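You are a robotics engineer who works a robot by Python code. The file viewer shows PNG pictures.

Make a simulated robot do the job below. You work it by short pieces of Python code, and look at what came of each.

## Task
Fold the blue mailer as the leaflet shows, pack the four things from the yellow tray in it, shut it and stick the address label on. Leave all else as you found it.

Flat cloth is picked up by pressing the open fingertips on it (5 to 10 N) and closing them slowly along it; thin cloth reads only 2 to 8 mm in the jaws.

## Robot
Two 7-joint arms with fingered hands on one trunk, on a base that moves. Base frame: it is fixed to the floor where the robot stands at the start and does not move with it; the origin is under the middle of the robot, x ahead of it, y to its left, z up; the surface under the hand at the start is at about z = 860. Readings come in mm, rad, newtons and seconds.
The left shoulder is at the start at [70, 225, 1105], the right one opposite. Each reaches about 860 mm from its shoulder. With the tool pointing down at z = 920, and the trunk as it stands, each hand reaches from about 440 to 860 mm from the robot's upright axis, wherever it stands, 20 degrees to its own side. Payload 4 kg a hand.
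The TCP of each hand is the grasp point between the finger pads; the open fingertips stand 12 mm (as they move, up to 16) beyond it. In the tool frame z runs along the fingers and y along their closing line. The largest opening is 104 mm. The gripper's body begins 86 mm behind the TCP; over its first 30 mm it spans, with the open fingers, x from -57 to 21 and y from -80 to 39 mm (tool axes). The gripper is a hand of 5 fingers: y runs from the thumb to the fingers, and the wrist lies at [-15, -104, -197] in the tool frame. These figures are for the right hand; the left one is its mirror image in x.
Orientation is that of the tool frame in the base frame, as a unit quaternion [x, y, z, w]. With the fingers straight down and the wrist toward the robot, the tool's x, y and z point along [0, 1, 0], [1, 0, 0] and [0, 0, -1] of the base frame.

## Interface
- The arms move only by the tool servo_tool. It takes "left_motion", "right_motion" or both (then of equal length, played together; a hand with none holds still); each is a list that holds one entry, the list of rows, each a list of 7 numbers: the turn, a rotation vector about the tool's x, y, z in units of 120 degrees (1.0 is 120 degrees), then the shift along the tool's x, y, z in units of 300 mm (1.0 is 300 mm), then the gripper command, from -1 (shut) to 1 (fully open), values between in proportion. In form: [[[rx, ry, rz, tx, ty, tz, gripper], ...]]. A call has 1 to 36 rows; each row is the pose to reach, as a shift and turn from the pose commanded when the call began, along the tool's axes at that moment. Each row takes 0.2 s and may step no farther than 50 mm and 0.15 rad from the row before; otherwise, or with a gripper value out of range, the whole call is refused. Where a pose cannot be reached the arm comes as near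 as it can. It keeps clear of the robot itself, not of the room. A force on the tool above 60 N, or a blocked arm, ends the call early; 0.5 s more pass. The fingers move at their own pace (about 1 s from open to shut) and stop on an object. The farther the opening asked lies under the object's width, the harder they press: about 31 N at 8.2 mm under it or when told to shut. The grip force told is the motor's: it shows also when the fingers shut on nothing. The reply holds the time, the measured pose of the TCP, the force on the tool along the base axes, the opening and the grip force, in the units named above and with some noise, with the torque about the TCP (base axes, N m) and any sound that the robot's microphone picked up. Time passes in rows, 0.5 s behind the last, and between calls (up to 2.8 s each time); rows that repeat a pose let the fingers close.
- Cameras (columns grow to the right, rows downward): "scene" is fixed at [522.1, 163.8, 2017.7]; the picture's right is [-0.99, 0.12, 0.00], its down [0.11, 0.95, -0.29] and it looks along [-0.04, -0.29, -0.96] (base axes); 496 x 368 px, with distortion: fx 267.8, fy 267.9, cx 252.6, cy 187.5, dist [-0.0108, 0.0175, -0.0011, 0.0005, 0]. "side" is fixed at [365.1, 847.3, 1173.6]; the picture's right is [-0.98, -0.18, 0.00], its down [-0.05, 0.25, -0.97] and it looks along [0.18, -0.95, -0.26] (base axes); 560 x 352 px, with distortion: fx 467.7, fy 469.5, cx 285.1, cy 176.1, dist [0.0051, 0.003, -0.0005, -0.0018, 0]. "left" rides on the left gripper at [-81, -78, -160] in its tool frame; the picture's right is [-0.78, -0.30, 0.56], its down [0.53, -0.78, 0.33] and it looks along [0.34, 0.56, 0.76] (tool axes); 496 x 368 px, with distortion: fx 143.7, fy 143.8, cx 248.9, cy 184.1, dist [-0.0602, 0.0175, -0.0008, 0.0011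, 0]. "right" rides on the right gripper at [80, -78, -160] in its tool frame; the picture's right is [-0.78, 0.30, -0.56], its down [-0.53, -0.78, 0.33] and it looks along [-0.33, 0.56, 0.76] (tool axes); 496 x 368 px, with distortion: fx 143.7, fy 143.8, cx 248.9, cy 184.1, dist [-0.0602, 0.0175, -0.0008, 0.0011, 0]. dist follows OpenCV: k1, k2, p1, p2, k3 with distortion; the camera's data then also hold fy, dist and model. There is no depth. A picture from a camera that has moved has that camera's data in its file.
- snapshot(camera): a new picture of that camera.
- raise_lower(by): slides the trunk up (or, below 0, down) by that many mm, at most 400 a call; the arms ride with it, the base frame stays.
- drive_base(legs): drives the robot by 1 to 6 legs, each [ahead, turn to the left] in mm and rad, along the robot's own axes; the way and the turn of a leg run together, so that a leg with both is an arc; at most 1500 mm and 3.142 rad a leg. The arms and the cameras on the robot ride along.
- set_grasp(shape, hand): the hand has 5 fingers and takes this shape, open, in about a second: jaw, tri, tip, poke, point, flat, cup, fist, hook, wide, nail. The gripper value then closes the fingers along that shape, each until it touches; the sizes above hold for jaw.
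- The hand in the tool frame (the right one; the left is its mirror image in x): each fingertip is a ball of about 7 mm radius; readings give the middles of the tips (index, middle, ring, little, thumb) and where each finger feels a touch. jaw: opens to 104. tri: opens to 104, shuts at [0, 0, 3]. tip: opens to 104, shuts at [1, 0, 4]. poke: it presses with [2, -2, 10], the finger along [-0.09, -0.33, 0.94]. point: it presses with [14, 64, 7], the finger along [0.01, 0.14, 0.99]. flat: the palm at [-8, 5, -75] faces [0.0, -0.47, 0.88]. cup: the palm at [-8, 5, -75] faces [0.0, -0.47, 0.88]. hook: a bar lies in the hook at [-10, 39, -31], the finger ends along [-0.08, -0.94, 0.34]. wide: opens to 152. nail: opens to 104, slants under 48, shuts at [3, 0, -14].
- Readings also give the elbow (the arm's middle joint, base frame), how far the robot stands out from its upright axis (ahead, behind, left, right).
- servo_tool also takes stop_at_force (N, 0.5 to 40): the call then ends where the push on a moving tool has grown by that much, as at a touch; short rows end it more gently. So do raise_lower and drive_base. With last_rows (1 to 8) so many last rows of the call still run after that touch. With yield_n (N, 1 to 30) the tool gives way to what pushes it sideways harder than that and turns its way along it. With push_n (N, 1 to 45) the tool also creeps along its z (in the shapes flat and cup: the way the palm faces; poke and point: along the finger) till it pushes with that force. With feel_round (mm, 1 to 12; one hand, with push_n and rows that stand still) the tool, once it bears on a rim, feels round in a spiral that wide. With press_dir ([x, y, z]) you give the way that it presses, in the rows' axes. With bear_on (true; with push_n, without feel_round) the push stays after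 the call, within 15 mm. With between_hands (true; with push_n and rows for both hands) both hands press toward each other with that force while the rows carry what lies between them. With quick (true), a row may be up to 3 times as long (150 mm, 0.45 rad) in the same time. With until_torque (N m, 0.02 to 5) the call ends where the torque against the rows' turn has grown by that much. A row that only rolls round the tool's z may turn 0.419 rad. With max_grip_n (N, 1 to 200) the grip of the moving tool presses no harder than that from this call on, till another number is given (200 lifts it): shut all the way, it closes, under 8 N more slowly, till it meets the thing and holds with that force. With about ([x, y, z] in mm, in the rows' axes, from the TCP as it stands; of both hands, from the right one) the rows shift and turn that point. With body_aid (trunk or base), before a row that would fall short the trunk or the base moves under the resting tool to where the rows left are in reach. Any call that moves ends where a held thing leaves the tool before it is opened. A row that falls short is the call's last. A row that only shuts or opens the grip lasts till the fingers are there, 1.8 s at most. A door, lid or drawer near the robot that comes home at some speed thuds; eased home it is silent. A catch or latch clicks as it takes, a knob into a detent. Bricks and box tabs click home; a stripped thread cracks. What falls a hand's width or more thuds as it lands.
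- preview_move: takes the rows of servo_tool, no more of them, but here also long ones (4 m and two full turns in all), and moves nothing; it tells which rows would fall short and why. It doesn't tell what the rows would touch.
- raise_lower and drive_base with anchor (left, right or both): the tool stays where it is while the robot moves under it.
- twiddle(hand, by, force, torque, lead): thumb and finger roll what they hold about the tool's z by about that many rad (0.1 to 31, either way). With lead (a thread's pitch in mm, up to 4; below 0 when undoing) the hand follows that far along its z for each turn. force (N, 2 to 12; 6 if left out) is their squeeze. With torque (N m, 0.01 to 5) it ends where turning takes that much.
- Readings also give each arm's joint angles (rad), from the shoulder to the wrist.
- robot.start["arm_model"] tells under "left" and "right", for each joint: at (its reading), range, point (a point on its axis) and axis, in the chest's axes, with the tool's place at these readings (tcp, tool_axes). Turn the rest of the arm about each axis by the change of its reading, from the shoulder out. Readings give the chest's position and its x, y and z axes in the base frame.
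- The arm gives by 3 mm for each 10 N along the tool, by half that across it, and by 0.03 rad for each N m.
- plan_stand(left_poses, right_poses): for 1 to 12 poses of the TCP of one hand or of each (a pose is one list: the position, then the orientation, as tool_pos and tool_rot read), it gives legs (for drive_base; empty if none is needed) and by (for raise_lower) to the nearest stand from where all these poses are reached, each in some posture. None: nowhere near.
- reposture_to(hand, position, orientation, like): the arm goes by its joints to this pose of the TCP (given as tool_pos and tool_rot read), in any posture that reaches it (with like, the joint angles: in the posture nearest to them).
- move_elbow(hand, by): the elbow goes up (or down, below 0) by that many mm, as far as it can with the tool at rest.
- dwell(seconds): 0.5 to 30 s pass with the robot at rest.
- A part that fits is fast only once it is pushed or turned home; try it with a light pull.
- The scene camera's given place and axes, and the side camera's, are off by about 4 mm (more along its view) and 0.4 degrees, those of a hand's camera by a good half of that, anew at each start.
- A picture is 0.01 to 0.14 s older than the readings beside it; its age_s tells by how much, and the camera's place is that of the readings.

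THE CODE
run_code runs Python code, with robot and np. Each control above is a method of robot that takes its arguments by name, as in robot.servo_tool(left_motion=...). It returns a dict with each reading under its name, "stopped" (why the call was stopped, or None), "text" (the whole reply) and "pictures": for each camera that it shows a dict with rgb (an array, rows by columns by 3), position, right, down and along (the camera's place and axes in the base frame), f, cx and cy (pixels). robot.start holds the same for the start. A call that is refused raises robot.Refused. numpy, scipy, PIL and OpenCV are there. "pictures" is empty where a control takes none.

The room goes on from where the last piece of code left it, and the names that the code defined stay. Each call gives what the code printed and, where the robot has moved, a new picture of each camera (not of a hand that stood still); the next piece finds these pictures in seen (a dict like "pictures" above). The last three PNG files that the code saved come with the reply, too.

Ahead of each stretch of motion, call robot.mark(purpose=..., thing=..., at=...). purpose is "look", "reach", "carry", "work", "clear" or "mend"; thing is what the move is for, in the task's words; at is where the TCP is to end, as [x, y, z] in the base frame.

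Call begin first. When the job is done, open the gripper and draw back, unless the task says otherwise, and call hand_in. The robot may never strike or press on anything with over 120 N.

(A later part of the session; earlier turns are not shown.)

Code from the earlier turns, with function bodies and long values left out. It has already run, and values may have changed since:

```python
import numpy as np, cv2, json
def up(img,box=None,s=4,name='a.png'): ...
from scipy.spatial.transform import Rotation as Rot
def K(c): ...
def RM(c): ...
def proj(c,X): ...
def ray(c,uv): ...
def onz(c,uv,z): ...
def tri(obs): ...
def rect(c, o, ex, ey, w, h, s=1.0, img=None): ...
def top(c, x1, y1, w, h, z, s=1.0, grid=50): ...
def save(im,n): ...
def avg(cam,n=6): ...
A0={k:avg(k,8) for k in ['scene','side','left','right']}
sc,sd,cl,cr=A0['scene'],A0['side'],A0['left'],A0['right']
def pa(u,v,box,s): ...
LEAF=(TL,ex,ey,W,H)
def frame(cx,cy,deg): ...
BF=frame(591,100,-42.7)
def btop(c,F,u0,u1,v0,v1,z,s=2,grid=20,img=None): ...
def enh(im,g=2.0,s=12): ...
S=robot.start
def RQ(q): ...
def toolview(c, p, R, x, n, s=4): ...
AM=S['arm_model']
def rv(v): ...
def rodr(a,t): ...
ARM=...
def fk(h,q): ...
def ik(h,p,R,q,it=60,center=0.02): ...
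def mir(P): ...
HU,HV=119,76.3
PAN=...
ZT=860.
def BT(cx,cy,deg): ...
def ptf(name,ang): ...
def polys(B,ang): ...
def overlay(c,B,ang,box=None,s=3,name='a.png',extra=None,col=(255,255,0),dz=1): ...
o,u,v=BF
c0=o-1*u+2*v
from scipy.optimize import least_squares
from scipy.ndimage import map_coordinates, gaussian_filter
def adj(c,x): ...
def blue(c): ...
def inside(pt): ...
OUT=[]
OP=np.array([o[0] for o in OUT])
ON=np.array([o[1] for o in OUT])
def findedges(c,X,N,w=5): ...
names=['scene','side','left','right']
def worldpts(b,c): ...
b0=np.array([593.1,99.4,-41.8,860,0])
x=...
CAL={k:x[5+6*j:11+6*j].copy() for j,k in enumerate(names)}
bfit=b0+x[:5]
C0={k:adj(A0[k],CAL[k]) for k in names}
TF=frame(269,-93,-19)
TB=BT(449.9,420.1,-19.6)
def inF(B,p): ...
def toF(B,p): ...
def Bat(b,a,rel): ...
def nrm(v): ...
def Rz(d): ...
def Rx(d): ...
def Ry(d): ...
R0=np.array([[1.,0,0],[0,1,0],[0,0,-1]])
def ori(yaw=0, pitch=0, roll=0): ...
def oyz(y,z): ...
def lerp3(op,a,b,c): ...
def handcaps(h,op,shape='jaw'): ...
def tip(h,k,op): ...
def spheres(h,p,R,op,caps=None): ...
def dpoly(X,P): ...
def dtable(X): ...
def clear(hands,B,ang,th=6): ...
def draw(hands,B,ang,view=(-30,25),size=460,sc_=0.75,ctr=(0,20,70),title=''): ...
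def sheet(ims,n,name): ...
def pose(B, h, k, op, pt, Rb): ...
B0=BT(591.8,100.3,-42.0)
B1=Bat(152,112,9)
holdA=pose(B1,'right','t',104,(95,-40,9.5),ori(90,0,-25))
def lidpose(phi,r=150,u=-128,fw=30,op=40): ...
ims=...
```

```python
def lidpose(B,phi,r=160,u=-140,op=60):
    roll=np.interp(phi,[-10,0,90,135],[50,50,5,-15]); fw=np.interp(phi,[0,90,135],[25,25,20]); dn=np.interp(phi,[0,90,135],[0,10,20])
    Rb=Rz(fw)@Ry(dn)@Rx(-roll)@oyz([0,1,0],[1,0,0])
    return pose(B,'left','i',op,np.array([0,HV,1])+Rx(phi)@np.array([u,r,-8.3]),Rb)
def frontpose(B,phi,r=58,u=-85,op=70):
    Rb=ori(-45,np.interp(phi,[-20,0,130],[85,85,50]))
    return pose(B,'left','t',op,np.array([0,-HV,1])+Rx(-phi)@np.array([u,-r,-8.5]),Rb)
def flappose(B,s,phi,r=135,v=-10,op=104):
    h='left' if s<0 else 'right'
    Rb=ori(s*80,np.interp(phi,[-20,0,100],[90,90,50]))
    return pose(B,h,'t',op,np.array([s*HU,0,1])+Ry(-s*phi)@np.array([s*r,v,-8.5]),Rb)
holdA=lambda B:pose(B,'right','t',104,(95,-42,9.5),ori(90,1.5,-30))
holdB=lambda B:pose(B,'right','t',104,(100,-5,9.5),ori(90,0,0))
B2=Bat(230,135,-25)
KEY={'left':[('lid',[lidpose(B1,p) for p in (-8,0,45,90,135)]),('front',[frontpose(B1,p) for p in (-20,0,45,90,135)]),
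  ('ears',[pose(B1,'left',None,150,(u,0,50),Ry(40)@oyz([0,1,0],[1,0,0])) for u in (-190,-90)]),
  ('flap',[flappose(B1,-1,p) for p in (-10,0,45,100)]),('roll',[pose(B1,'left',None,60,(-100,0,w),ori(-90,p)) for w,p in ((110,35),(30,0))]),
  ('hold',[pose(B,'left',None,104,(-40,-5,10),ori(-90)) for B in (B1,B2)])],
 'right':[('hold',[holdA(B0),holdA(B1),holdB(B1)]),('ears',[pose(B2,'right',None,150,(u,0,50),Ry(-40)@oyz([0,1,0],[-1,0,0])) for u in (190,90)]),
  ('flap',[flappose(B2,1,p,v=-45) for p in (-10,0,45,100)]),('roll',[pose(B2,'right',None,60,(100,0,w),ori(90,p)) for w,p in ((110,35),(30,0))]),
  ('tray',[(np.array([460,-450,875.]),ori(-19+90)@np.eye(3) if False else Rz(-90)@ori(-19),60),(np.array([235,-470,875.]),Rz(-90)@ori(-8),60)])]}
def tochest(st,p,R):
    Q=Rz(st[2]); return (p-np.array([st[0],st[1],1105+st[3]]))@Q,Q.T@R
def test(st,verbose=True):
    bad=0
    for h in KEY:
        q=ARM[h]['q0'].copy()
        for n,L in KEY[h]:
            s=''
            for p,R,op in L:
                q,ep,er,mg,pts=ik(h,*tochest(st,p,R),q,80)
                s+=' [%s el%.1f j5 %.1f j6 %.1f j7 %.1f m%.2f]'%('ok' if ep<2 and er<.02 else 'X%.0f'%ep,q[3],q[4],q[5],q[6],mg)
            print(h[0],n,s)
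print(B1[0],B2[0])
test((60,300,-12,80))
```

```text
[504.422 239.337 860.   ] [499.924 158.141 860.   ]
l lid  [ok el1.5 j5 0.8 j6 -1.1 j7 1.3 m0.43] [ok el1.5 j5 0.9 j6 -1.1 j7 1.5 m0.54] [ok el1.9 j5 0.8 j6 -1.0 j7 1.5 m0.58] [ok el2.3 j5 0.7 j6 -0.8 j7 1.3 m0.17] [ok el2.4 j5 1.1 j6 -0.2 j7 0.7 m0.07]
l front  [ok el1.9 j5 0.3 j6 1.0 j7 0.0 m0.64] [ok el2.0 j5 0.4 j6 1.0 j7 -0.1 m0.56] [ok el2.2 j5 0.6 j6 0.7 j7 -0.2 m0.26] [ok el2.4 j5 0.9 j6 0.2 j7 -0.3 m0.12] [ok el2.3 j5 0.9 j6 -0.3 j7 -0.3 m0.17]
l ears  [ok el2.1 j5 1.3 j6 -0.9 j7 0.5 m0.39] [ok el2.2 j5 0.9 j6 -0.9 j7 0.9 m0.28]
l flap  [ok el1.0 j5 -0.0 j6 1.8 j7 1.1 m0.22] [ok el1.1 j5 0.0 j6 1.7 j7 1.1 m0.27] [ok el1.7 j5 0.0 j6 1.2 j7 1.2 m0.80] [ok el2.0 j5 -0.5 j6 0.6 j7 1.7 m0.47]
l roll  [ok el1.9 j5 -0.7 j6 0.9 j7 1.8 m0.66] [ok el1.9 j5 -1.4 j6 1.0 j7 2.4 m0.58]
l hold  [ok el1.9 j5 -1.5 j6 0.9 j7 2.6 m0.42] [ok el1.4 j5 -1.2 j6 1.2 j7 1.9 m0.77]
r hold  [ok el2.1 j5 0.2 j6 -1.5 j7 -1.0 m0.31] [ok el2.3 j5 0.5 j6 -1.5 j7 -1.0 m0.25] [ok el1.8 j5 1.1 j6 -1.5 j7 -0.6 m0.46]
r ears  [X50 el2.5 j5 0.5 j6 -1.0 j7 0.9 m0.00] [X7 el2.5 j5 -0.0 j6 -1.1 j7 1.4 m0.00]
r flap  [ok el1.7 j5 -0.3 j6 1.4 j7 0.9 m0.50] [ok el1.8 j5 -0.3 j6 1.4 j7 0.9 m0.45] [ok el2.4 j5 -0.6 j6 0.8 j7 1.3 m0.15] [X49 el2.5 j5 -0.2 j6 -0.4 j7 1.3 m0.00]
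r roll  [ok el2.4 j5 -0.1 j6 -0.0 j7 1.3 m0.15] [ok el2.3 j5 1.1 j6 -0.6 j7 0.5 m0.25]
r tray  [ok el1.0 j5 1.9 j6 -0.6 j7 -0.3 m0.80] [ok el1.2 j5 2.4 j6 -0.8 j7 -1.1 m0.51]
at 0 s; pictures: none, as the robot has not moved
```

```python
B2=Bat(170,132,-23)
KEY={'left':[('lid',[lidpose(B1,p) for p in (-8,45,90,135)]),('front',[frontpose(B1,p) for p in (-20,45,90,135)]),
  ('ears',[pose(B1,'left',None,150,(u,0,50),Ry(40)@oyz([0,1,0],[1,0,0])) for u in (-190,-90)]),
  ('hold',[pose(B,'left',None,104,(-20,-5,10),ori(-90)) for B in (B1,B2)]),
  ('flap',[flappose(B2,-1,p,v=-30) for p in (-10,45,100)]),('roll',[pose(B2,'left',None,60,(-100,0,w),ori(-90,p)) for w,p in ((110,35),(30,0))])],
 'right':[('hold',[holdA(B0),holdA(B1),holdB(B1)]),('ears',[pose(B1,'right',None,150,(u,0,50),Ry(-40)@oyz([0,1,0],[-1,0,0])) for u in (190,90)]),
  ('flap',[flappose(B2,1,p,v=-50) for p in (-10,45,100)]),('roll',[pose(B2,'right',None,60,(100,0,w),ori(90,p)) for w,p in ((110,35),(30,0))]),
  ('tray',[(np.array([460,-450,875.]),Rz(-90)@ori(-19),60),(np.array([235,-470,875.]),Rz(-90)@ori(-8),60)])]}
def wr(h,p,R): return p+R@np.array([15 if h=='left' else -15,-104,-197.])
for st in [(60,300,-15,100),(40,280,-20,150),(40,320,-25,150),(20,250,-15,150)]:
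    print(st,'edge dist',round(-toF(TB,[st[0],st[1],0])[1]))
    for h in KEY:
        sh=np.array([70,225 if h=='left' else -225,0])
        print('  ',h[0],' '.join(n+':'+','.join('%d'%np.linalg.norm(wr(h,*tochest(st,p,R))-sh) for p,R,op in L) for n,L in KEY[h]))
```

```text
(60, 300, -15, 100) edge dist 327
   l lid:505,396,287,267 front:429,327,284,292 ears:349,318 hold:402,487 flap:735,629,504 roll:565,515
   r hold:366,328,441 ears:356,342 flap:449,282,236 roll:300,341 tray:587,554
(40, 280, -20, 150) edge dist 339
   l lid:538,424,323,317 front:481,379,332,334 ears:389,353 hold:415,494 flap:771,656,519 roll:578,524
   r hold:426,391,498 ears:406,401 flap:501,335,297 roll:354,398 tray:605,555
(40, 320, -25, 150) edge dist 353
   l lid:524,410,309,302 front:475,372,322,323 ears:369,339 hold:410,491 flap:755,638,506 roll:566,516
   r hold:443,402,514 ears:437,423 flap:517,358,316 roll:380,418 tray:649,598
(20, 250, -15, 150) edge dist 348
   l lid:569,457,355,343 front:493,395,353,359 ears:423,383 hold:443,521 flap:803,691,554 roll:612,554
   r hold:429,397,501 ears:397,399 flap:495,327,298 roll:350,400 tray:581,527
at 0 s; pictures: none, as the robot has not moved
```

```python
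LAST=dict(S); LOG=[]
def meas(h,r=None):
    r=r or LAST; return np.array(r[h+'_tool_pos'],float),RQ(r[h+'_tool_rot'])
CMD={h:meas(h)+(104.,) for h in ['left','right']}
def took(r,resync=()):
    global LAST
    LAST=r; LOG.append(r['text'])
    for h in resync: CMD[h]=meas(h)+(CMD[h][2],)
    return r
def brief(r=None,B=None):
    r=r or LAST; print('t',r['time_s'],'stopped:',r['stopped'])
    for h in ['left','right']:
        p,R=meas(h,r); e=p-CMD[h][0]; er=np.degrees(np.linalg.norm(Rot.from_matrix(R@CMD[h][1].T).as_rotvec()))
        print(' ',h,'pos',p,'err',e.round(1),'%.1fdeg'%er,'F',r[h+'_force'],'T',r[h+'_torque'],'w',r[h+'_gripper_width'],'gf',r[h+'_grasp_force'],'q',np.round(r[h+'_joint angles'],2))
    known=('time_s','left_tool','right_tool','left_force:','right_force:','left_torque','right_torque','left_gripper','right_gripper','left_grasp_force','right_grasp_force','left_shape','right_shape','left_fingertips','right_fingertips','left_joint','right_joint','left_elbow','right_elbow','trunk travel','robot x','stands out','chest')
    for l in r['text'].split('\n'):
        if not l.startswith(known): print('  >',l)
robot.mark(purpose='reach',thing='blue mailer',at=[600,100,872])
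r=took(robot.raise_lower(by=130),['left','right']); brief()
a=np.arctan2(310,50-2.5)+0.003; d=np.hypot(310,47.5)
r=took(robot.drive_base(legs=[[0,float(a)],[float(d),0],[0,float(np.radians(-22)-a+0.003)]]),['left','right']); print(r['text'])
```

```text
t 2.1 stopped: None
  left pos [ 605.5  -73.4 1285.7] err [0. 0. 0.] 0.0deg F [1.3, 0.2, 0.9] T [-0.01, 0.02, 0.03] w 103.6 gf 0.1 q [ 1.56 -0.34 -0.46  1.06  0.19 -2.    0.62]
  right pos [ 379.6 -462.5 1253.2] err [0. 0. 0.] 0.0deg F [0.4, -1.1, 1.0] T [0.01, 0.03, -0.02] w 104.0 gf 0.0 q [ 0.16  1.46  0.72  1.96  1.57 -1.83  0.33]
time_s: 12.1
left_tool_pos: [582.6, 7.7, 1286.8]
left_tool_rot: [0.83, 0.557, 0.0, 0.0]
left_force: [0.6, -0.1, 1.1]
left_torque: [0.0, 0.01, 0.02]
left_gripper_width: 103.6
left_grasp_force: 0.1
left_shape: jaw
left_fingertips: [[-6.6, 57.7, 2.9], [10.5, 59.0, 3.2], [28.5, 59.9, 0.2], [43.5, 57.0, -19.4], [-0.1, -59.1, 1.7]]
left_joint angles: [1.566, -0.339, -0.457, 1.054, 0.188, -2.002, 0.618]
left_elbow: [440.0, 258.1, 1252.5]
right_tool_pos: [222.9, -265.5, 1253.8]
right_tool_rot: [0.83, 0.557, 0.001, 0.0]
right_force: [0.3, 0.0, -0.1]
right_torque: [0.02, -0.02, 0.0]
right_gripper_width: 104.0
right_grasp_force: 0.0
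right_shape: jaw
right_fingertips: [[6.7, 58.4, 3.0], [-11.3, 59.6, 4.0], [-27.9, 59.2, 0.5], [-42.9, 57.2, -19.5], [0.2, -59.1, 2.3]]
right_joint angles: [0.161, 1.459, 0.721, 1.963, 1.569, -1.824, 0.328]
right_elbow: [-80.2, -238.0, 1212.0]
trunk travel left (down, up): [-730.0, 210.0]
robot x, y, heading: [49.3, 306.8, -0.388]
stands out: [683.0, 270.0, 308.0, 619.0]
chest position: [48.8, 305.5, 1234.7]
chest axes: [[0.925, -0.38, -0.0003], [0.38, 0.925, 0.0], [0.0003, -0.0001, 1.0]]
at 12 s; pictures: scene, right, left, side
```

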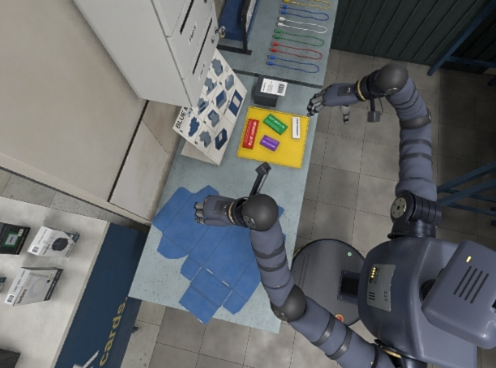

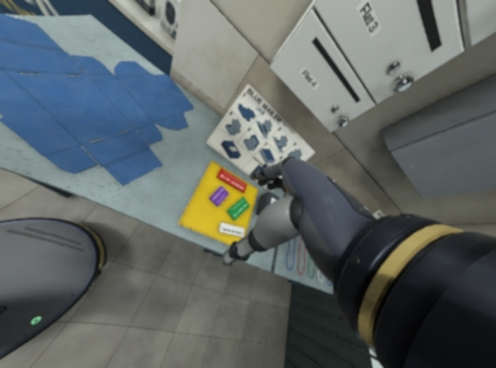

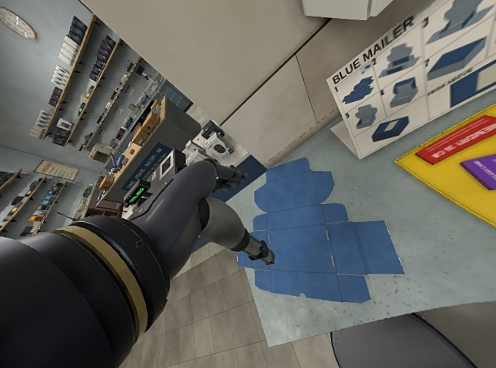

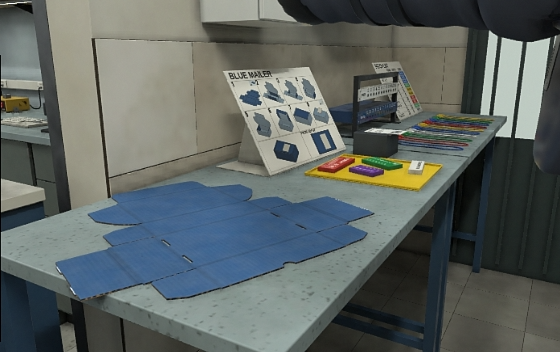

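```python
A1={k:avg(k,8) for k in names}
C1={k:adj(A1[k],CAL[k]) for k in names}
overlay(C1['left'],B0,{},(220,140,420,320),5,'a.png'); overlay(C1['right'],B0,{},(0,0,220,200),5,'b.png')
TL,ex,ey,W,H=LEAF
save(rect(C1['left'],TL-10*ex-10*ey,ex,ey,W+20,H+20,3),'c.png')
```

```text
at 12 s; pictures: a.png, b.png, c.png
```

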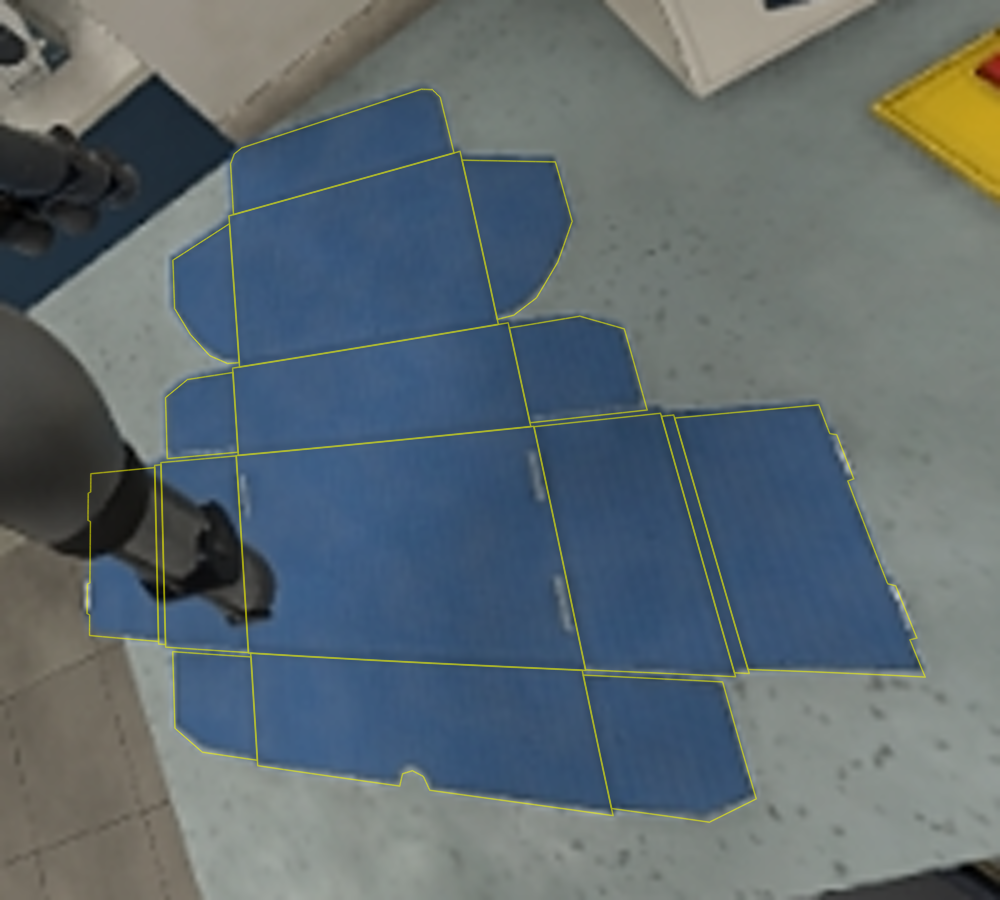

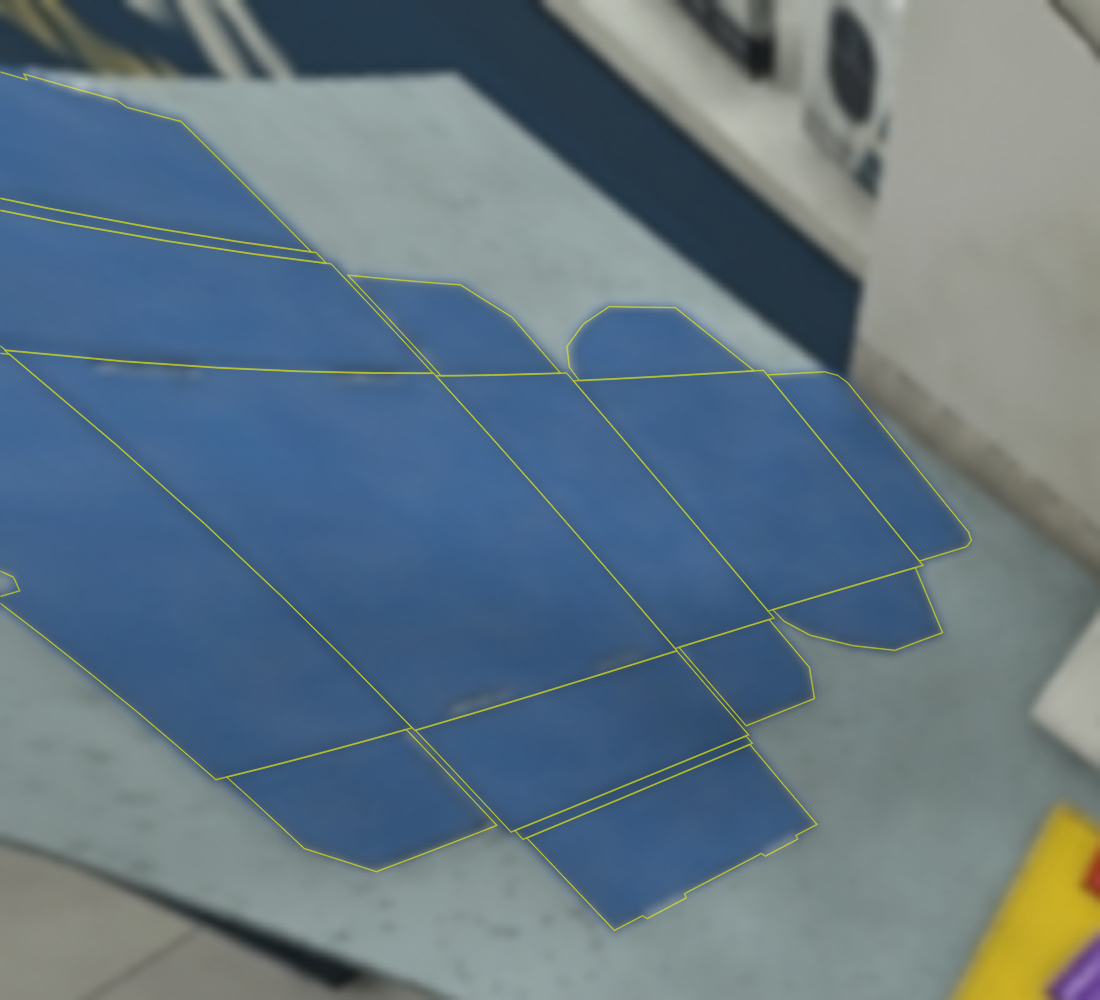

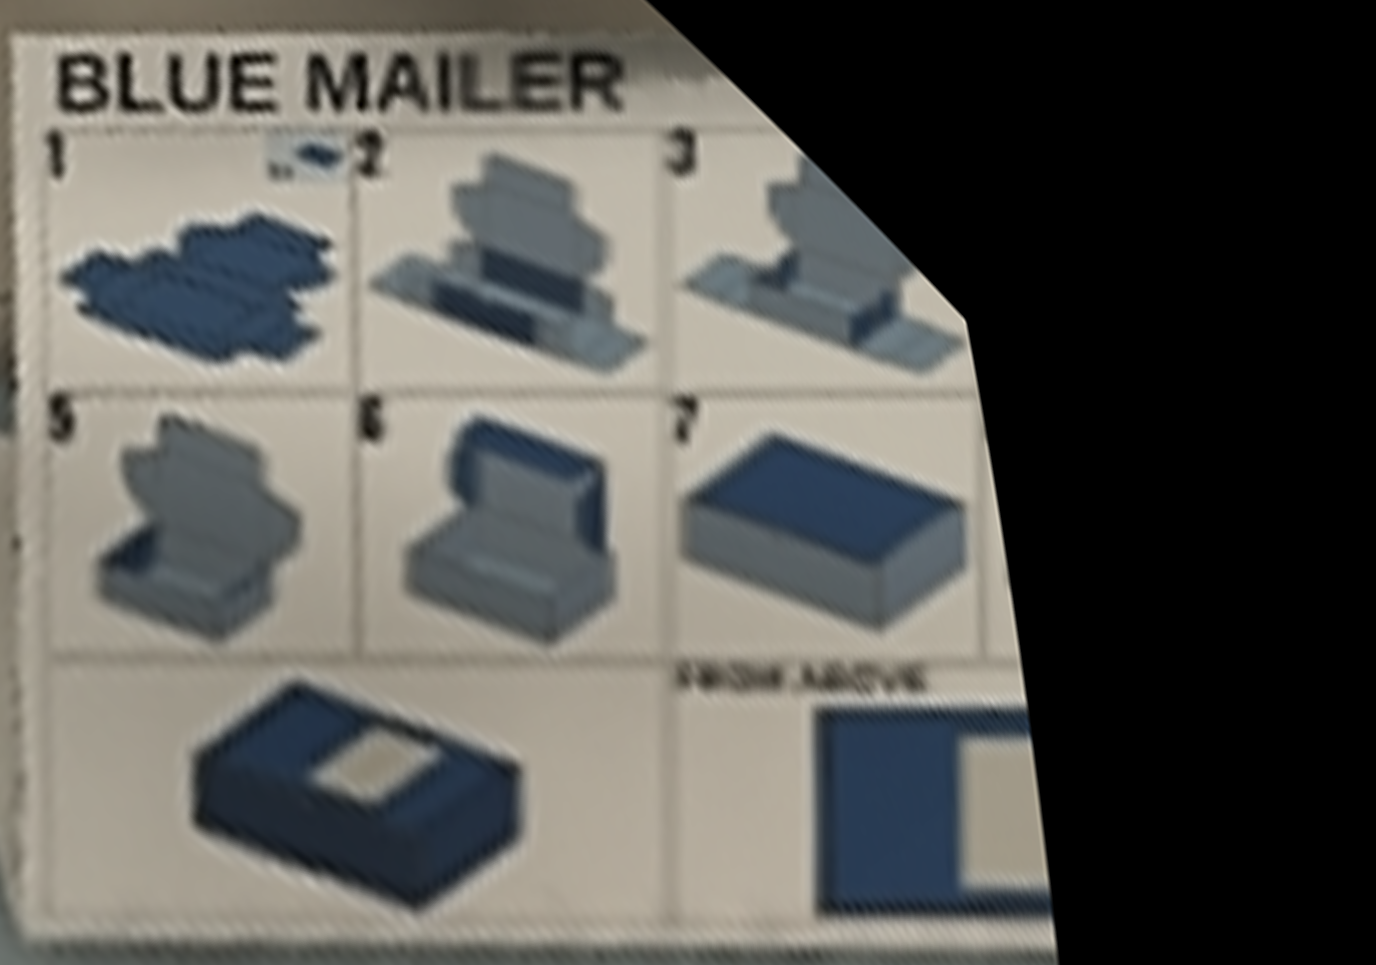

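```python
from scipy.ndimage import gaussian_filter1d
OPEN={'left':104.,'right':104.}
def angd(R1,R2): return np.linalg.norm(Rot.from_matrix(R1.T@R2).as_rotvec())
def path(start,wps,smooth=0.8,n=None):
    """wps: list of (pose, mm per row[, rad per row]); returns poses, one a row"""
    Ts=[0.]; Ps=[start]
    for w in wps:
        ps,sp=w[0],w[1]; asp=w[2] if len(w)>2 else 0.125
        a=Ps[-1]; Ts.append(Ts[-1]+max(np.linalg.norm(ps[0]-a[0])/sp,angd(a[1],ps[1])/asp,abs(ps[2]-a[2])/22,1e-3)); Ps.append(ps)
    dt=0.05; pad=2.0*smooth; t=np.arange(-pad,Ts[-1]+pad+dt/2,dt); tc=np.clip(t,0,Ts[-1])
    from scipy.spatial.transform import Slerp
    X=np.array([np.r_[p[0],p[2]] for p in Ps]); D=np.stack([np.interp(tc,Ts,X[:,i]) for i in range(4)],1)
    Q=Slerp(Ts,Rot.from_matrix([p[1] for p in Ps]))(tc).as_quat()
    for i in range(1,len(Q)):
        if Q[i]@Q[i-1]<0: Q[i]=-Q[i]
    if smooth>0:
        D=gaussian_filter1d(D,smooth/dt,axis=0,mode='nearest',truncate=2); Q=gaussian_filter1d(Q,smooth/dt,axis=0,mode='nearest',truncate=2)
    t0,t1=-pad/2,Ts[-1]+pad/2
    N=n or int(np.ceil(t1-t0)); out=[]
    for s in np.linspace(t0,t1,N+1)[1:-1]:
        d=np.array([np.interp(s,t,D[:,i]) for i in range(4)]); q=np.array([np.interp(s,t,Q[:,i]) for i in range(4)])
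        out.append((d[:3],Rot.from_quat(q).as_matrix(),d[3]))
    return out+[Ps[-1]]
def rows(h,L,c=None):
    p0,R0_,_=c or CMD[h]
    return [[float(x) for x in np.r_[Rot.from_matrix(R0_.T@R).as_rotvec()/np.radians(120),R0_.T@(p-p0)/300,np.clip(2*op/OPEN[h]-1,-1,1)]] for p,R,op in L]
def evenup(M):
    N=max(len(L) for L in M.values()); return {h:L+[L[-1]]*(N-len(L)) for h,L in M.items()}
def pv(**M):
    M=evenup(M); N=len(next(iter(M.values()))); idx=np.unique(np.round(np.linspace(0,N-1,min(N,36))).astype(int))
    r=robot.preview_move(**{h+'_motion':[rows(h,[L[i] for i in idx])] for h,L in M.items()}); print(N,'rows;',r['text'][:1500]); return r
def steps(h,L):
    L=[CMD[h]]+L; return max(np.linalg.norm(a[0]-b[0]) for a,b in zip(L,L[1:])),max(angd(a[1],b[1]) for a,b in zip(L,L[1:]))
def go(left=None,right=None,quiet=False,**kw):
    M=evenup({h:L for h,L in (('left',left),('right',right)) if L}); N=len(next(iter(M.values())))
    for h in M:
        s=steps(h,M[h]); assert s[0]<49.9 and s[1]<0.149,(h,s)
    k=int(np.ceil(N/36)); cuts=np.linspace(0,N,k+1).round().astype(int)
    for a,b in zip(cuts,cuts[1:]):
        r=took(robot.servo_tool(**{h+'_motion':[rows(h,L[a:b])] for h,L in M.items()},**kw))
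        for h,L in M.items():
            CMD[h]=L[b-1]
            if r['stopped'] or 'push_n' in kw or 'yield_n' in kw:
                p,R=meas(h); F=np.array(r[h+'_force']); z=R[:,2]
                if np.linalg.norm(F)<2.0: F=F*0
                CMD[h]=(p-0.15*F-0.15*z*(F@z),R if r['stopped'] or 'yield_n' in kw else L[b-1][1],L[b-1][2])
        if r['stopped']: break
    if not quiet: brief()
    return r
def sweep(M,B,angs,th=6,other=None):
    M=evenup(M); N=len(next(iter(M.values())))
    for i in range(N):
        H={h:L[i] for h,L in M.items()}; H.update(other or {})
        c=clear(H,B[i] if isinstance(B,list) else B,angs[i] if isinstance(angs,list) else angs,th)
        if c: print(i,c)
def shift(ps,d,B=None,op=None): return (ps[0]+(np.asarray(d,float) if B is None else B[1]@np.asarray(d,float)),ps[1],ps[2] if op is None else op)
TH={'right':np.array([0.2,-59.1,2.3]),'left':np.array([-0.1,-59.1,1.7])}
def hold(B,h,u,v,lean=0,w=9.3,yaw=90):
    s=1 if h=='right' else -1
    return pose(B,h,TH[h],104,(u,v,w),ori(s*yaw,0.8+0.035*lean,-s*lean))
hR=hold(B0,'right',95,-40)
LR=path(CMD['right'],[(shift(hR,[-60,-60,130]),45),(shift(hR,[0,0,30]),35),(shift(hR,[0,0,4]),12)])
wL=shift(lidpose(B1,0),[-90,-10,70],B1)
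mid=(np.array([640,330,1150.]),Rot.from_rotvec(0.45*Rot.from_matrix(wL[1]@CMD['left'][1].T).as_rotvec()).as_matrix()@CMD['left'][1],80)
LL=path(CMD['left'],[(mid,45),(wL,40)])
print(len(LL),len(LR),steps('left',LL),steps('right',LR))
LR=path(CMD['right'],[(shift(hR,[-60,-60,130]),45),(shift(hR,[0,0,30]),35),(shift(hR,[0,0,4]),12)],n=max(len(LL),len(LR)))
sweep({'left':LL,'right':LR},B0,{},20)
pv(left=LL,right=LR)
```

```text
19 18 (np.float64(43.942984299623674), np.float64(0.12206384668774123)) (np.float64(44.95001074235881), np.float64(0.11705555929128102))
16 ['r.m2-base 17', 'r.m2-TABLE 19']
17 ['r.m2-base 8', 'r.m2-TABLE 10']
18 ['r.m2-base 4', 'r.t2-sideR 18', 'r.m2-TABLE 6']
19 rows; right hand would fall short: row 13, 14, 15, 16, 17, 18, 19 (row 13: joint 1, 2 at its end (1 is at the shoulder); short by 8.0 mm and 0.0 rad; another posture of the arm reaches the last pose; with body_aid the robot looks for a place from which the rows are in reach)
left fingertips at the last pose, as now bent (base frame): [[781.0, 428.0, 907.0], [769.0, 424.0, 895.0], [756.0, 424.0, 884.0], [739.0, 439.0, 876.0], [703.0, 409.0, 993.0]]
right fingertips at the last pose, as now bent (base frame): [[572.0, 147.0, 874.0], [586.0, 137.0, 873.0], [598.0, 125.0, 877.0], [608.0, 114.0, 895.0], [498.0, 56.0, 873.0]]
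at 12 s; pictures: scene, side
```

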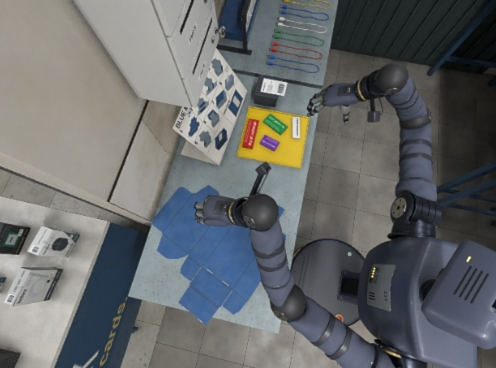

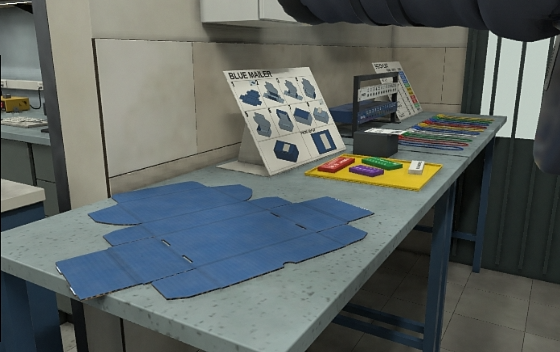

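```python
def chest():
    return np.array(LAST['chest position']),np.array(LAST['chest axes']).T
def ikw(h,ps,q,**k):
    c,Q=chest(); Q=Rot.from_matrix(Q).as_matrix(); q,ep,er,mg,pts=ik(h,(ps[0]-c)@Q,Q.T@ps[1],q,**k); return q,ep,mg,pts[3]@Q.T+c
def postures(h,ps,n=30,seed=0):
    rng=np.random.default_rng(seed); lo,hi=ARM[h]['rng'].T; out=[]
    for i in range(n):
        q,ep,mg,el=ikw(h,ps,rng.uniform(lo*0.7,hi*0.7),it=80)
        if ep<1.5 and not any(np.abs(q-o[0]).max()<0.5 for o in out): out.append((q,mg,el))
    for q,mg,el in sorted(out,key=lambda o:-o[1]): print(q.round(2),'margin %.2f'%mg,'elbow',el.round())
postures('right',hR)
def mixp(a,b,t,p=None,op=None):
    return (a[0]+(b[0]-a[0])*t if p is None else np.array(p,float),rv(t*Rot.from_matrix(b[1]@a[1].T).as_rotvec())@a[1],a[2]+(b[2]-a[2])*t if op is None else op)
for p in ([450,-200,1080],[520,-150,1050],[400,-100,1000],[520,-50,1150]):
    LR=path(CMD['right'],[(mixp(CMD['right'],hR,0.4,p),45),(shift(hR,[0,0,30]),40),(shift(hR,[0,0,4]),12)])
    r=robot.preview_move(left_motion=[rows('left',path(CMD['left'],[(mid,45),(wL,40)],n=len(LR)+2))],right_motion=[rows('right',LR+[LR[-1]]*2)]); print(p,r['text'][:200])
print(r.keys())
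```

```text
[ 1.22  0.51 -1.59  1.56  1.4  -0.73 -0.22] margin 0.91 elbow [ 232. -168. 1132.]
[ 0.73  0.34 -0.85  1.56  1.02 -1.21 -0.43] margin 0.74 elbow [ 195. -102. 1008.]
[ 0.57  0.16 -0.55  1.56 -2.32  1.41  2.55] margin 0.45 elbow [188. -40. 968.]
[ 0.47 -0.07 -0.28  1.56  0.58 -1.58 -0.79] margin 0.34 elbow [191.  33. 950.]
[ 0.87  0.43 -1.08  1.56 -1.99  1.06  2.8 ] margin 0.21 elbow [ 204. -134. 1044.]
[ 1.5   0.45 -2.    1.56 -1.5   0.46  2.95] margin 0.05 elbow [ 260. -163. 1206.]
[ 1.84  0.18 -2.56  1.56  0.24  0.13  1.61] margin 0.00 elbow [ 306.  -94. 1305.]
[450, -200, 1080] right hand would fall short: row 15, 16, 17, 18, 19, 20, 21, 22 (row 15: joint 1, 2 at its end (1 is at the shoulder); short by 38.0 mm and 0.07 rad; another posture of the arm reaches the last pose; 
[520, -150, 1050] right hand would fall short: row 14, 15, 16, 17, 18, 19, 20, 21, 22 (row 14: joint 1, 2 at its end (1 is at the shoulder); short by 15.0 mm and 0.035 rad; another posture of the arm reaches the last p
[400, -100, 1000] right hand would fall short: row 14, 15, 16, 17, 18, 19, 20, 21 (row 14: joint 1, 2 at its end (1 is at the shoulder); short by 29.0 mm and 0.087 rad; another posture of the arm reaches the last pose;
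[520, -50, 1150] right hand would fall short: row 14, 15, 16, 17, 18, 19, 20, 21, 22 (row 14: joint 1, 2 at its end (1 is at the shoulder); short by 11.0 mm and 0.017 rad; another posture of the arm reaches the last p
dict_keys(['stopped', 'text', 'right hand would fall short', 'left fingertips at the last pose, as now bent (base frame)', 'right fingertips at the last pose, as now bent (base frame)', 'pictures'])
at 12 s; pictures: scene, side
```

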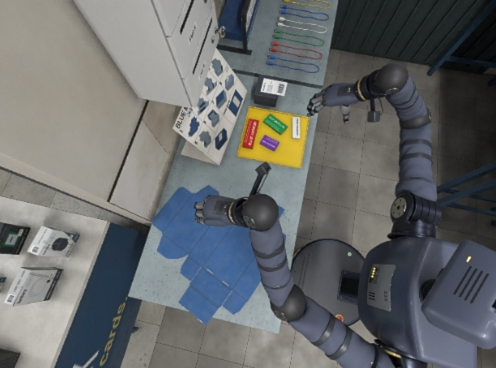

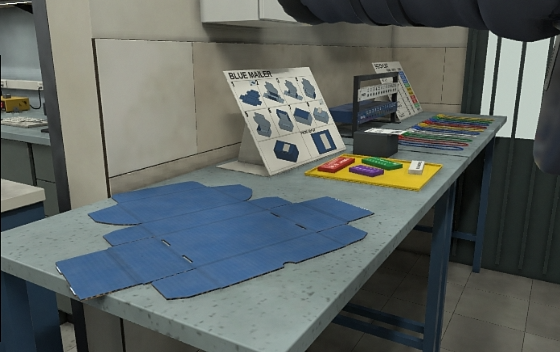

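```python
qR=ikw('right',shift(hR,[0,0,60]),[0.8,0.38,-0.95,1.56,1.1,-1.15,-0.4],center=0)[0]; print(qR)
c,Q=chest()
for t in np.linspace(0,1,9):
    q=np.array(LAST['right_joint angles'])*(1-t)+qR*t; p,R,pts,_=fk('right',q); print((p@Q.T+c).round(),'elbow',(pts[3]@Q.T+c).round())
seq=[mid,wL,shift(lidpose(B1,-6),[-70,-10,0],B1)]+[lidpose(B1,p) for p in (-6,20,45,70,90,110,135,110,90)]+[shift(lidpose(B1,90),[-110,-10,0],B1),shift(frontpose(B1,30),[-130,-60,40],B1)]+[frontpose(B1,p) for p in (-20,0,20,45,70,90,110,135)]
pv(left=seq)
postures('left',wL)
```

```text
[ 0.872  0.398 -0.919  1.64   1.121 -1.251 -0.307]
[ 223. -265. 1253.] elbow [ -80. -241. 1214.]
[ 255. -274. 1196.] elbow [ -63. -240. 1171.]
[ 296. -266. 1138.] elbow [ -37. -236. 1132.]
[ 343. -239. 1083.] elbow [  -4. -228. 1098.]
[ 394. -194. 1036.] elbow [  35. -216. 1071.]
[ 443. -133.  998.] elbow [  78. -200. 1052.]
[485. -61. 969.] elbow [ 124. -180. 1042.]
[518.  19. 948.] elbow [ 169. -155. 1039.]
[538. 100. 932.] elbow [ 212. -127. 1045.]
22 rows; every row is in reach
left fingertips at the last pose, as now bent (base frame): [[510.0, 273.0, 985.0], [525.0, 282.0, 985.0], [538.0, 293.0, 989.0], [541.0, 315.0, 999.0], [472.0, 339.0, 896.0]]
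[ 0.21  1.14 -0.47  1.57 -1.25  0.37 -1.67] margin 0.94 elbow [ 355.  743. 1095.]
[ 0.11  1.02 -0.26  1.57  1.7  -0.5   1.55] margin 0.94 elbow [ 341.  730. 1061.]
[ 0.71  1.3  -1.2   1.57 -0.4   0.18 -2.3 ] margin 0.70 elbow [ 387.  748. 1158.]
[ 0.26  0.24  0.56  1.57 -2.15  1.32 -1.82] margin 0.64 elbow [323. 534. 932.]
[ 0.29  0.2   0.61  1.57  0.95 -1.36  1.29] margin 0.60 elbow [326. 518. 931.]
[ 1.37  1.29 -2.02  1.57 -2.38 -0.21 -0.16] margin 0.48 elbow [ 414.  736. 1205.]
[ 0.52  1.27 -0.95  1.57  2.4  -0.21  1.13] margin 0.46 elbow [ 378.  749. 1142.]
[ 0.99  1.31 -1.55  1.57  0.14  0.17 -2.77] margin 0.24 elbow [ 399.  745. 1179.]
[ 1.53  1.26 -2.23  1.57  0.96  0.26  2.83] margin 0.17 elbow [ 422.  730. 1217.]
[1.75 0.23 2.56 1.57 2.2  1.37 2.85] margin 0.00 elbow [ 524.  446. 1276.]
at 12 s; pictures: scene, side
```

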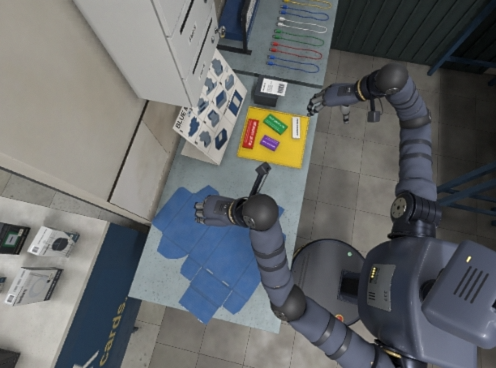

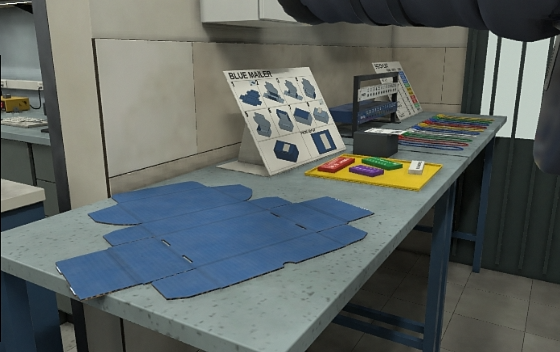

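```python
def Bmix(Ba,Bb,t,tr=None):
    aa=np.degrees(np.arctan2(Ba[1][1,1],Ba[1][0,1])); ab=np.degrees(np.arctan2(Bb[1][1,1],Bb[1][0,1])); p=Ba[0]+(Bb[0]-Ba[0])*t
    return BT(p[0],p[1],aa+(ab-aa)*(t if tr is None else tr))
wL=shift(lidpose(B1,0),[-85,-10,80],B1)
for t in np.linspace(0,1,11):
    Bt=Bmix(B0,B1,t); c=clear({'left':wL},Bt,{},25); a=max(toF(TB,P)[:,1].max() for P in polys(Bt,{}).values()); print(round(t,1),c,round(a))
LL=path(CMD['left'],[(mid,45),(wL,40)])
robot.mark(purpose='reach',thing='blue mailer',at=wL[0].round().tolist())
go(left=LL,quiet=True)
pre=shift(hR,[0,0,45])
robot.mark(purpose='reach',thing='blue mailer',at=hR[0].round().tolist())
r=took(robot.reposture_to(hand='right',position=pre[0].tolist(),orientation=Rot.from_matrix(pre[1]).as_quat().tolist(),like=qR.tolist())); CMD['right']=pre; brief(); print(r['left_fingertips'],r['left_elbow'],r['right_elbow'])
```

```text
0.0 [] 621
0.1 [] 611
0.2 [] 599
0.3 [] 587
0.4 [] 573
0.5 [] 558
0.6 [] 542
0.7 [] 525
0.8 [] 516
0.9 [] 506
1.0 [] 495
t 19.6 stopped: None
  left pos [738.1 414.3 958.7] err [-1.8 -0.8  1.5] 0.2deg F [-0.4, -0.6, 0.0] T [0.02, -0.01, -0.02] w 60.9 gf 0.0 q [ 0.08  0.94 -0.13  1.6   1.57 -0.59  1.62]
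  right pos [538.1 101.2 917.4] err [-0.1  1.  -0. ] 0.3deg F [-0.7, -0.1, 0.1] T [0.01, 0.01, -0.03] w 103.8 gf 0.1 q [ 0.84  0.39 -0.91  1.62  1.1  -1.24 -0.34]
[[-6.1, 37.1, 4.3], [11.3, 36.3, 4.4], [27.2, 39.0, 0.0], [42.9, 39.7, -11.5], [-0.3, -37.0, 3.9]] [329.6, 719.7, 1039.4] [206.5, -123.6, 1034.1]
at 20 s; pictures: scene, right, left, side
```

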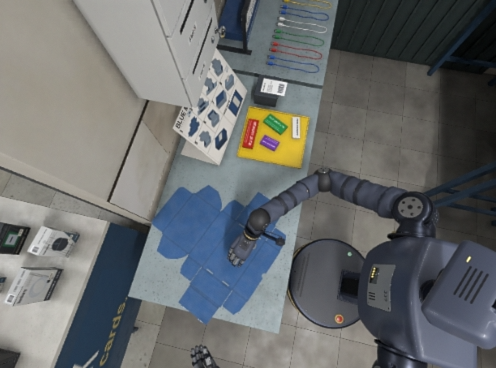

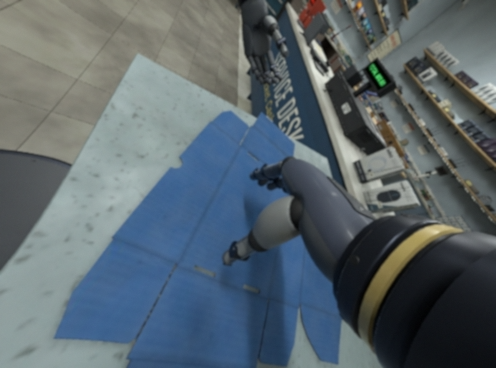

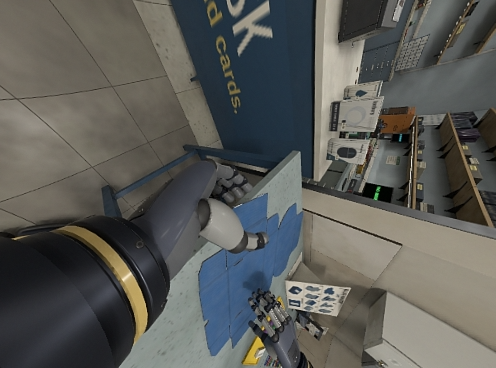

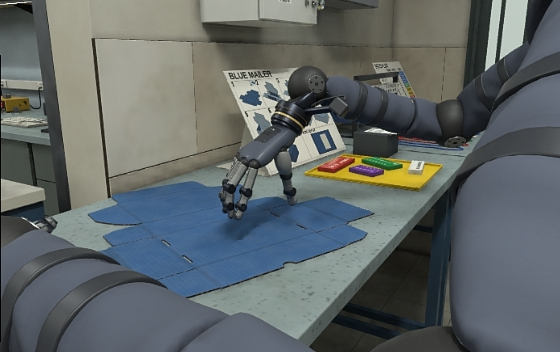

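```python
robot.mark(purpose='reach',thing='blue mailer',at=hR[0].round().tolist())
go(right=path(CMD['right'],[(shift(hR,[0,0,2]),14)],smooth=0.5),quiet=True)
ts=(1-np.cos(np.linspace(0,np.pi,15)[1:]))/2
SL=[CMD['right']]*5+[shift(hold(Bmix(B0,B1,t,max(0,(t-0.1)/0.9)),'right',95,-40),[0,0,2]) for t in ts]
robot.mark(purpose='carry',thing='blue mailer',at=hold(B1,'right',95,-40)[0].round().tolist())
r=go(right=SL,push_n=7,bear_on=True)
print(r['right_fingertips'])
```

```text
t 25.1 stopped: None
  left pos [737.9 414.2 958.9] err [-2.  -0.9  1.7] 0.2deg F [0.2, 0.0, 0.3] T [-0.03, 0.0, -0.02] w 60.9 gf 0.1 q [ 0.08  0.94 -0.13  1.6   1.57 -0.59  1.62]
  right pos [460.8 211.3 870.1] err [ 0.  -0.6  1.8] 0.2deg F [0.3, -3.8, 6.0] T [-0.06, -0.01, 0.0] w 101.1 gf 0.1 q [ 0.78  0.28 -1.08  1.66  1.22 -1.27 -0.69]
  > right_still pressing with: 7
  > right_touch: [-, [-8.5, 62.3, 12.9], -, -, [-0.5, -61.7, 6.9]]
  > right joints allow a turn about the tool's z of: [2.094, -2.618]
[[6.7, 58.4, 3.0], [-11.3, 59.6, 4.0], [-27.9, 59.2, 0.5], [-42.9, 57.2, -19.5], [-0.4, -61.5, 0.9]]
at 25 s; pictures: scene, right, side
```

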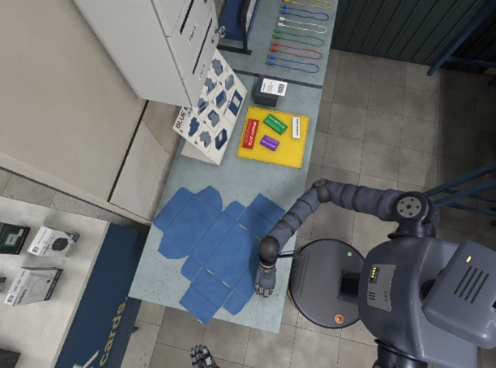

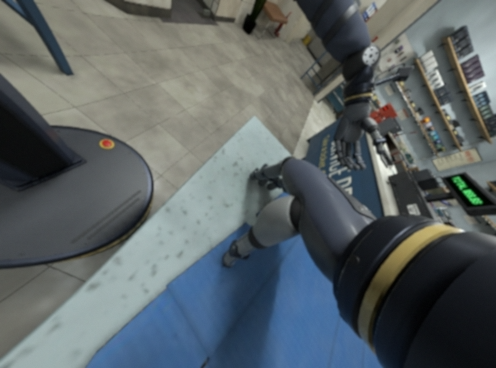

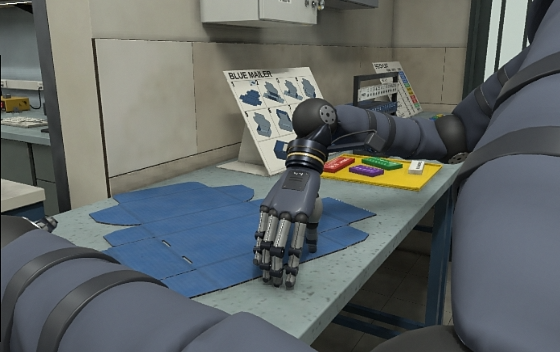

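```python
def look(cams=names,n=3): return {k:adj(avg(k,n),CAL[k]) for k in cams}
C=look()
print(LAST['text'])
p,R=meas('right')
for t in ([-8.5,62.3,12.9],[-0.5,-61.7,6.9],[-0.4,-61.5,0.9],[-11.3,59.6,4.0]): print(t,p+R@t,toF(B0,p+R@t))
overlay(C['scene'],B0,{},(120,160,320,340),5,'a.png'); overlay(C['right'],B0,{},(60,100,360,368),4,'b.png'); overlay(C['side'],B0,{},(180,170,400,310),6,'c.png')
```

```text
time_s: 25.1
left_tool_pos: [737.9, 414.2, 958.9]
left_tool_rot: [0.158, 0.69, -0.628, 0.323]
left_force: [0.2, 0.0, 0.3]
left_torque: [-0.03, 0.0, -0.02]
left_gripper_width: 60.9
left_grasp_force: 0.1
left_shape: jaw
left_fingertips: [[-6.1, 37.1, 4.3], [11.3, 36.3, 4.4], [27.2, 39.0, 0.0], [42.9, 39.7, -11.5], [-0.3, -37.0, 3.9]]
left_joint angles: [0.082, 0.944, -0.134, 1.604, 1.566, -0.593, 1.616]
left_elbow: [329.6, 719.7, 1039.4]
right_tool_pos: [460.8, 211.3, 870.1]
right_tool_rot: [0.093, 0.996, 0.006, 0.002]
right_force: [0.3, -3.8, 6.0]
right_still pressing with: 7
right_torque: [-0.06, -0.01, 0.0]
right_gripper_width: 101.1
right_grasp_force: 0.1
right_shape: jaw
right_fingertips: [[6.7, 58.4, 3.0], [-11.3, 59.6, 4.0], [-27.9, 59.2, 0.5], [-42.9, 57.2, -19.5], [-0.4, -61.5, 0.9]]
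right_touch: [-, [-8.5, 62.3, 12.9], -, -, [-0.5, -61.7, 6.9]]
right_joint angles: [0.775, 0.278, -1.079, 1.665, 1.222, -1.274, -0.688]
right_elbow: [214.1, -85.3, 1008.8]
right joints allow a turn about the tool's z of: [2.094, -2.618]
trunk travel left (down, up): [-730.0, 210.0]
robot x, y, heading: [49.3, 306.8, -0.388]
stands out: [633.0, 270.0, 560.0, 370.0]
chest position: [48.9, 304.8, 1234.5]
chest axes: [[0.9252, -0.3794, 0.0002], [0.3794, 0.9252, 0.0003], [-0.0003, -0.0002, 1.0]]
[-8.5, 62.3, 12.9] [480.751 271.094 857.993] [ -52.618 -196.809   -2.007]
[-0.5, -61.7, 6.9] [449.906 150.658 862.442] [  57.522 -139.144    2.442]
[-0.4, -61.5, 0.9] [449.814 150.804 868.444] [  57.476 -139.31     8.444]
[-11.3, 59.6, 4.0] [482.957 267.82  866.867] [ -51.661 -192.979    6.867]
at 25 s; pictures: a.png, b.png, c.png
```

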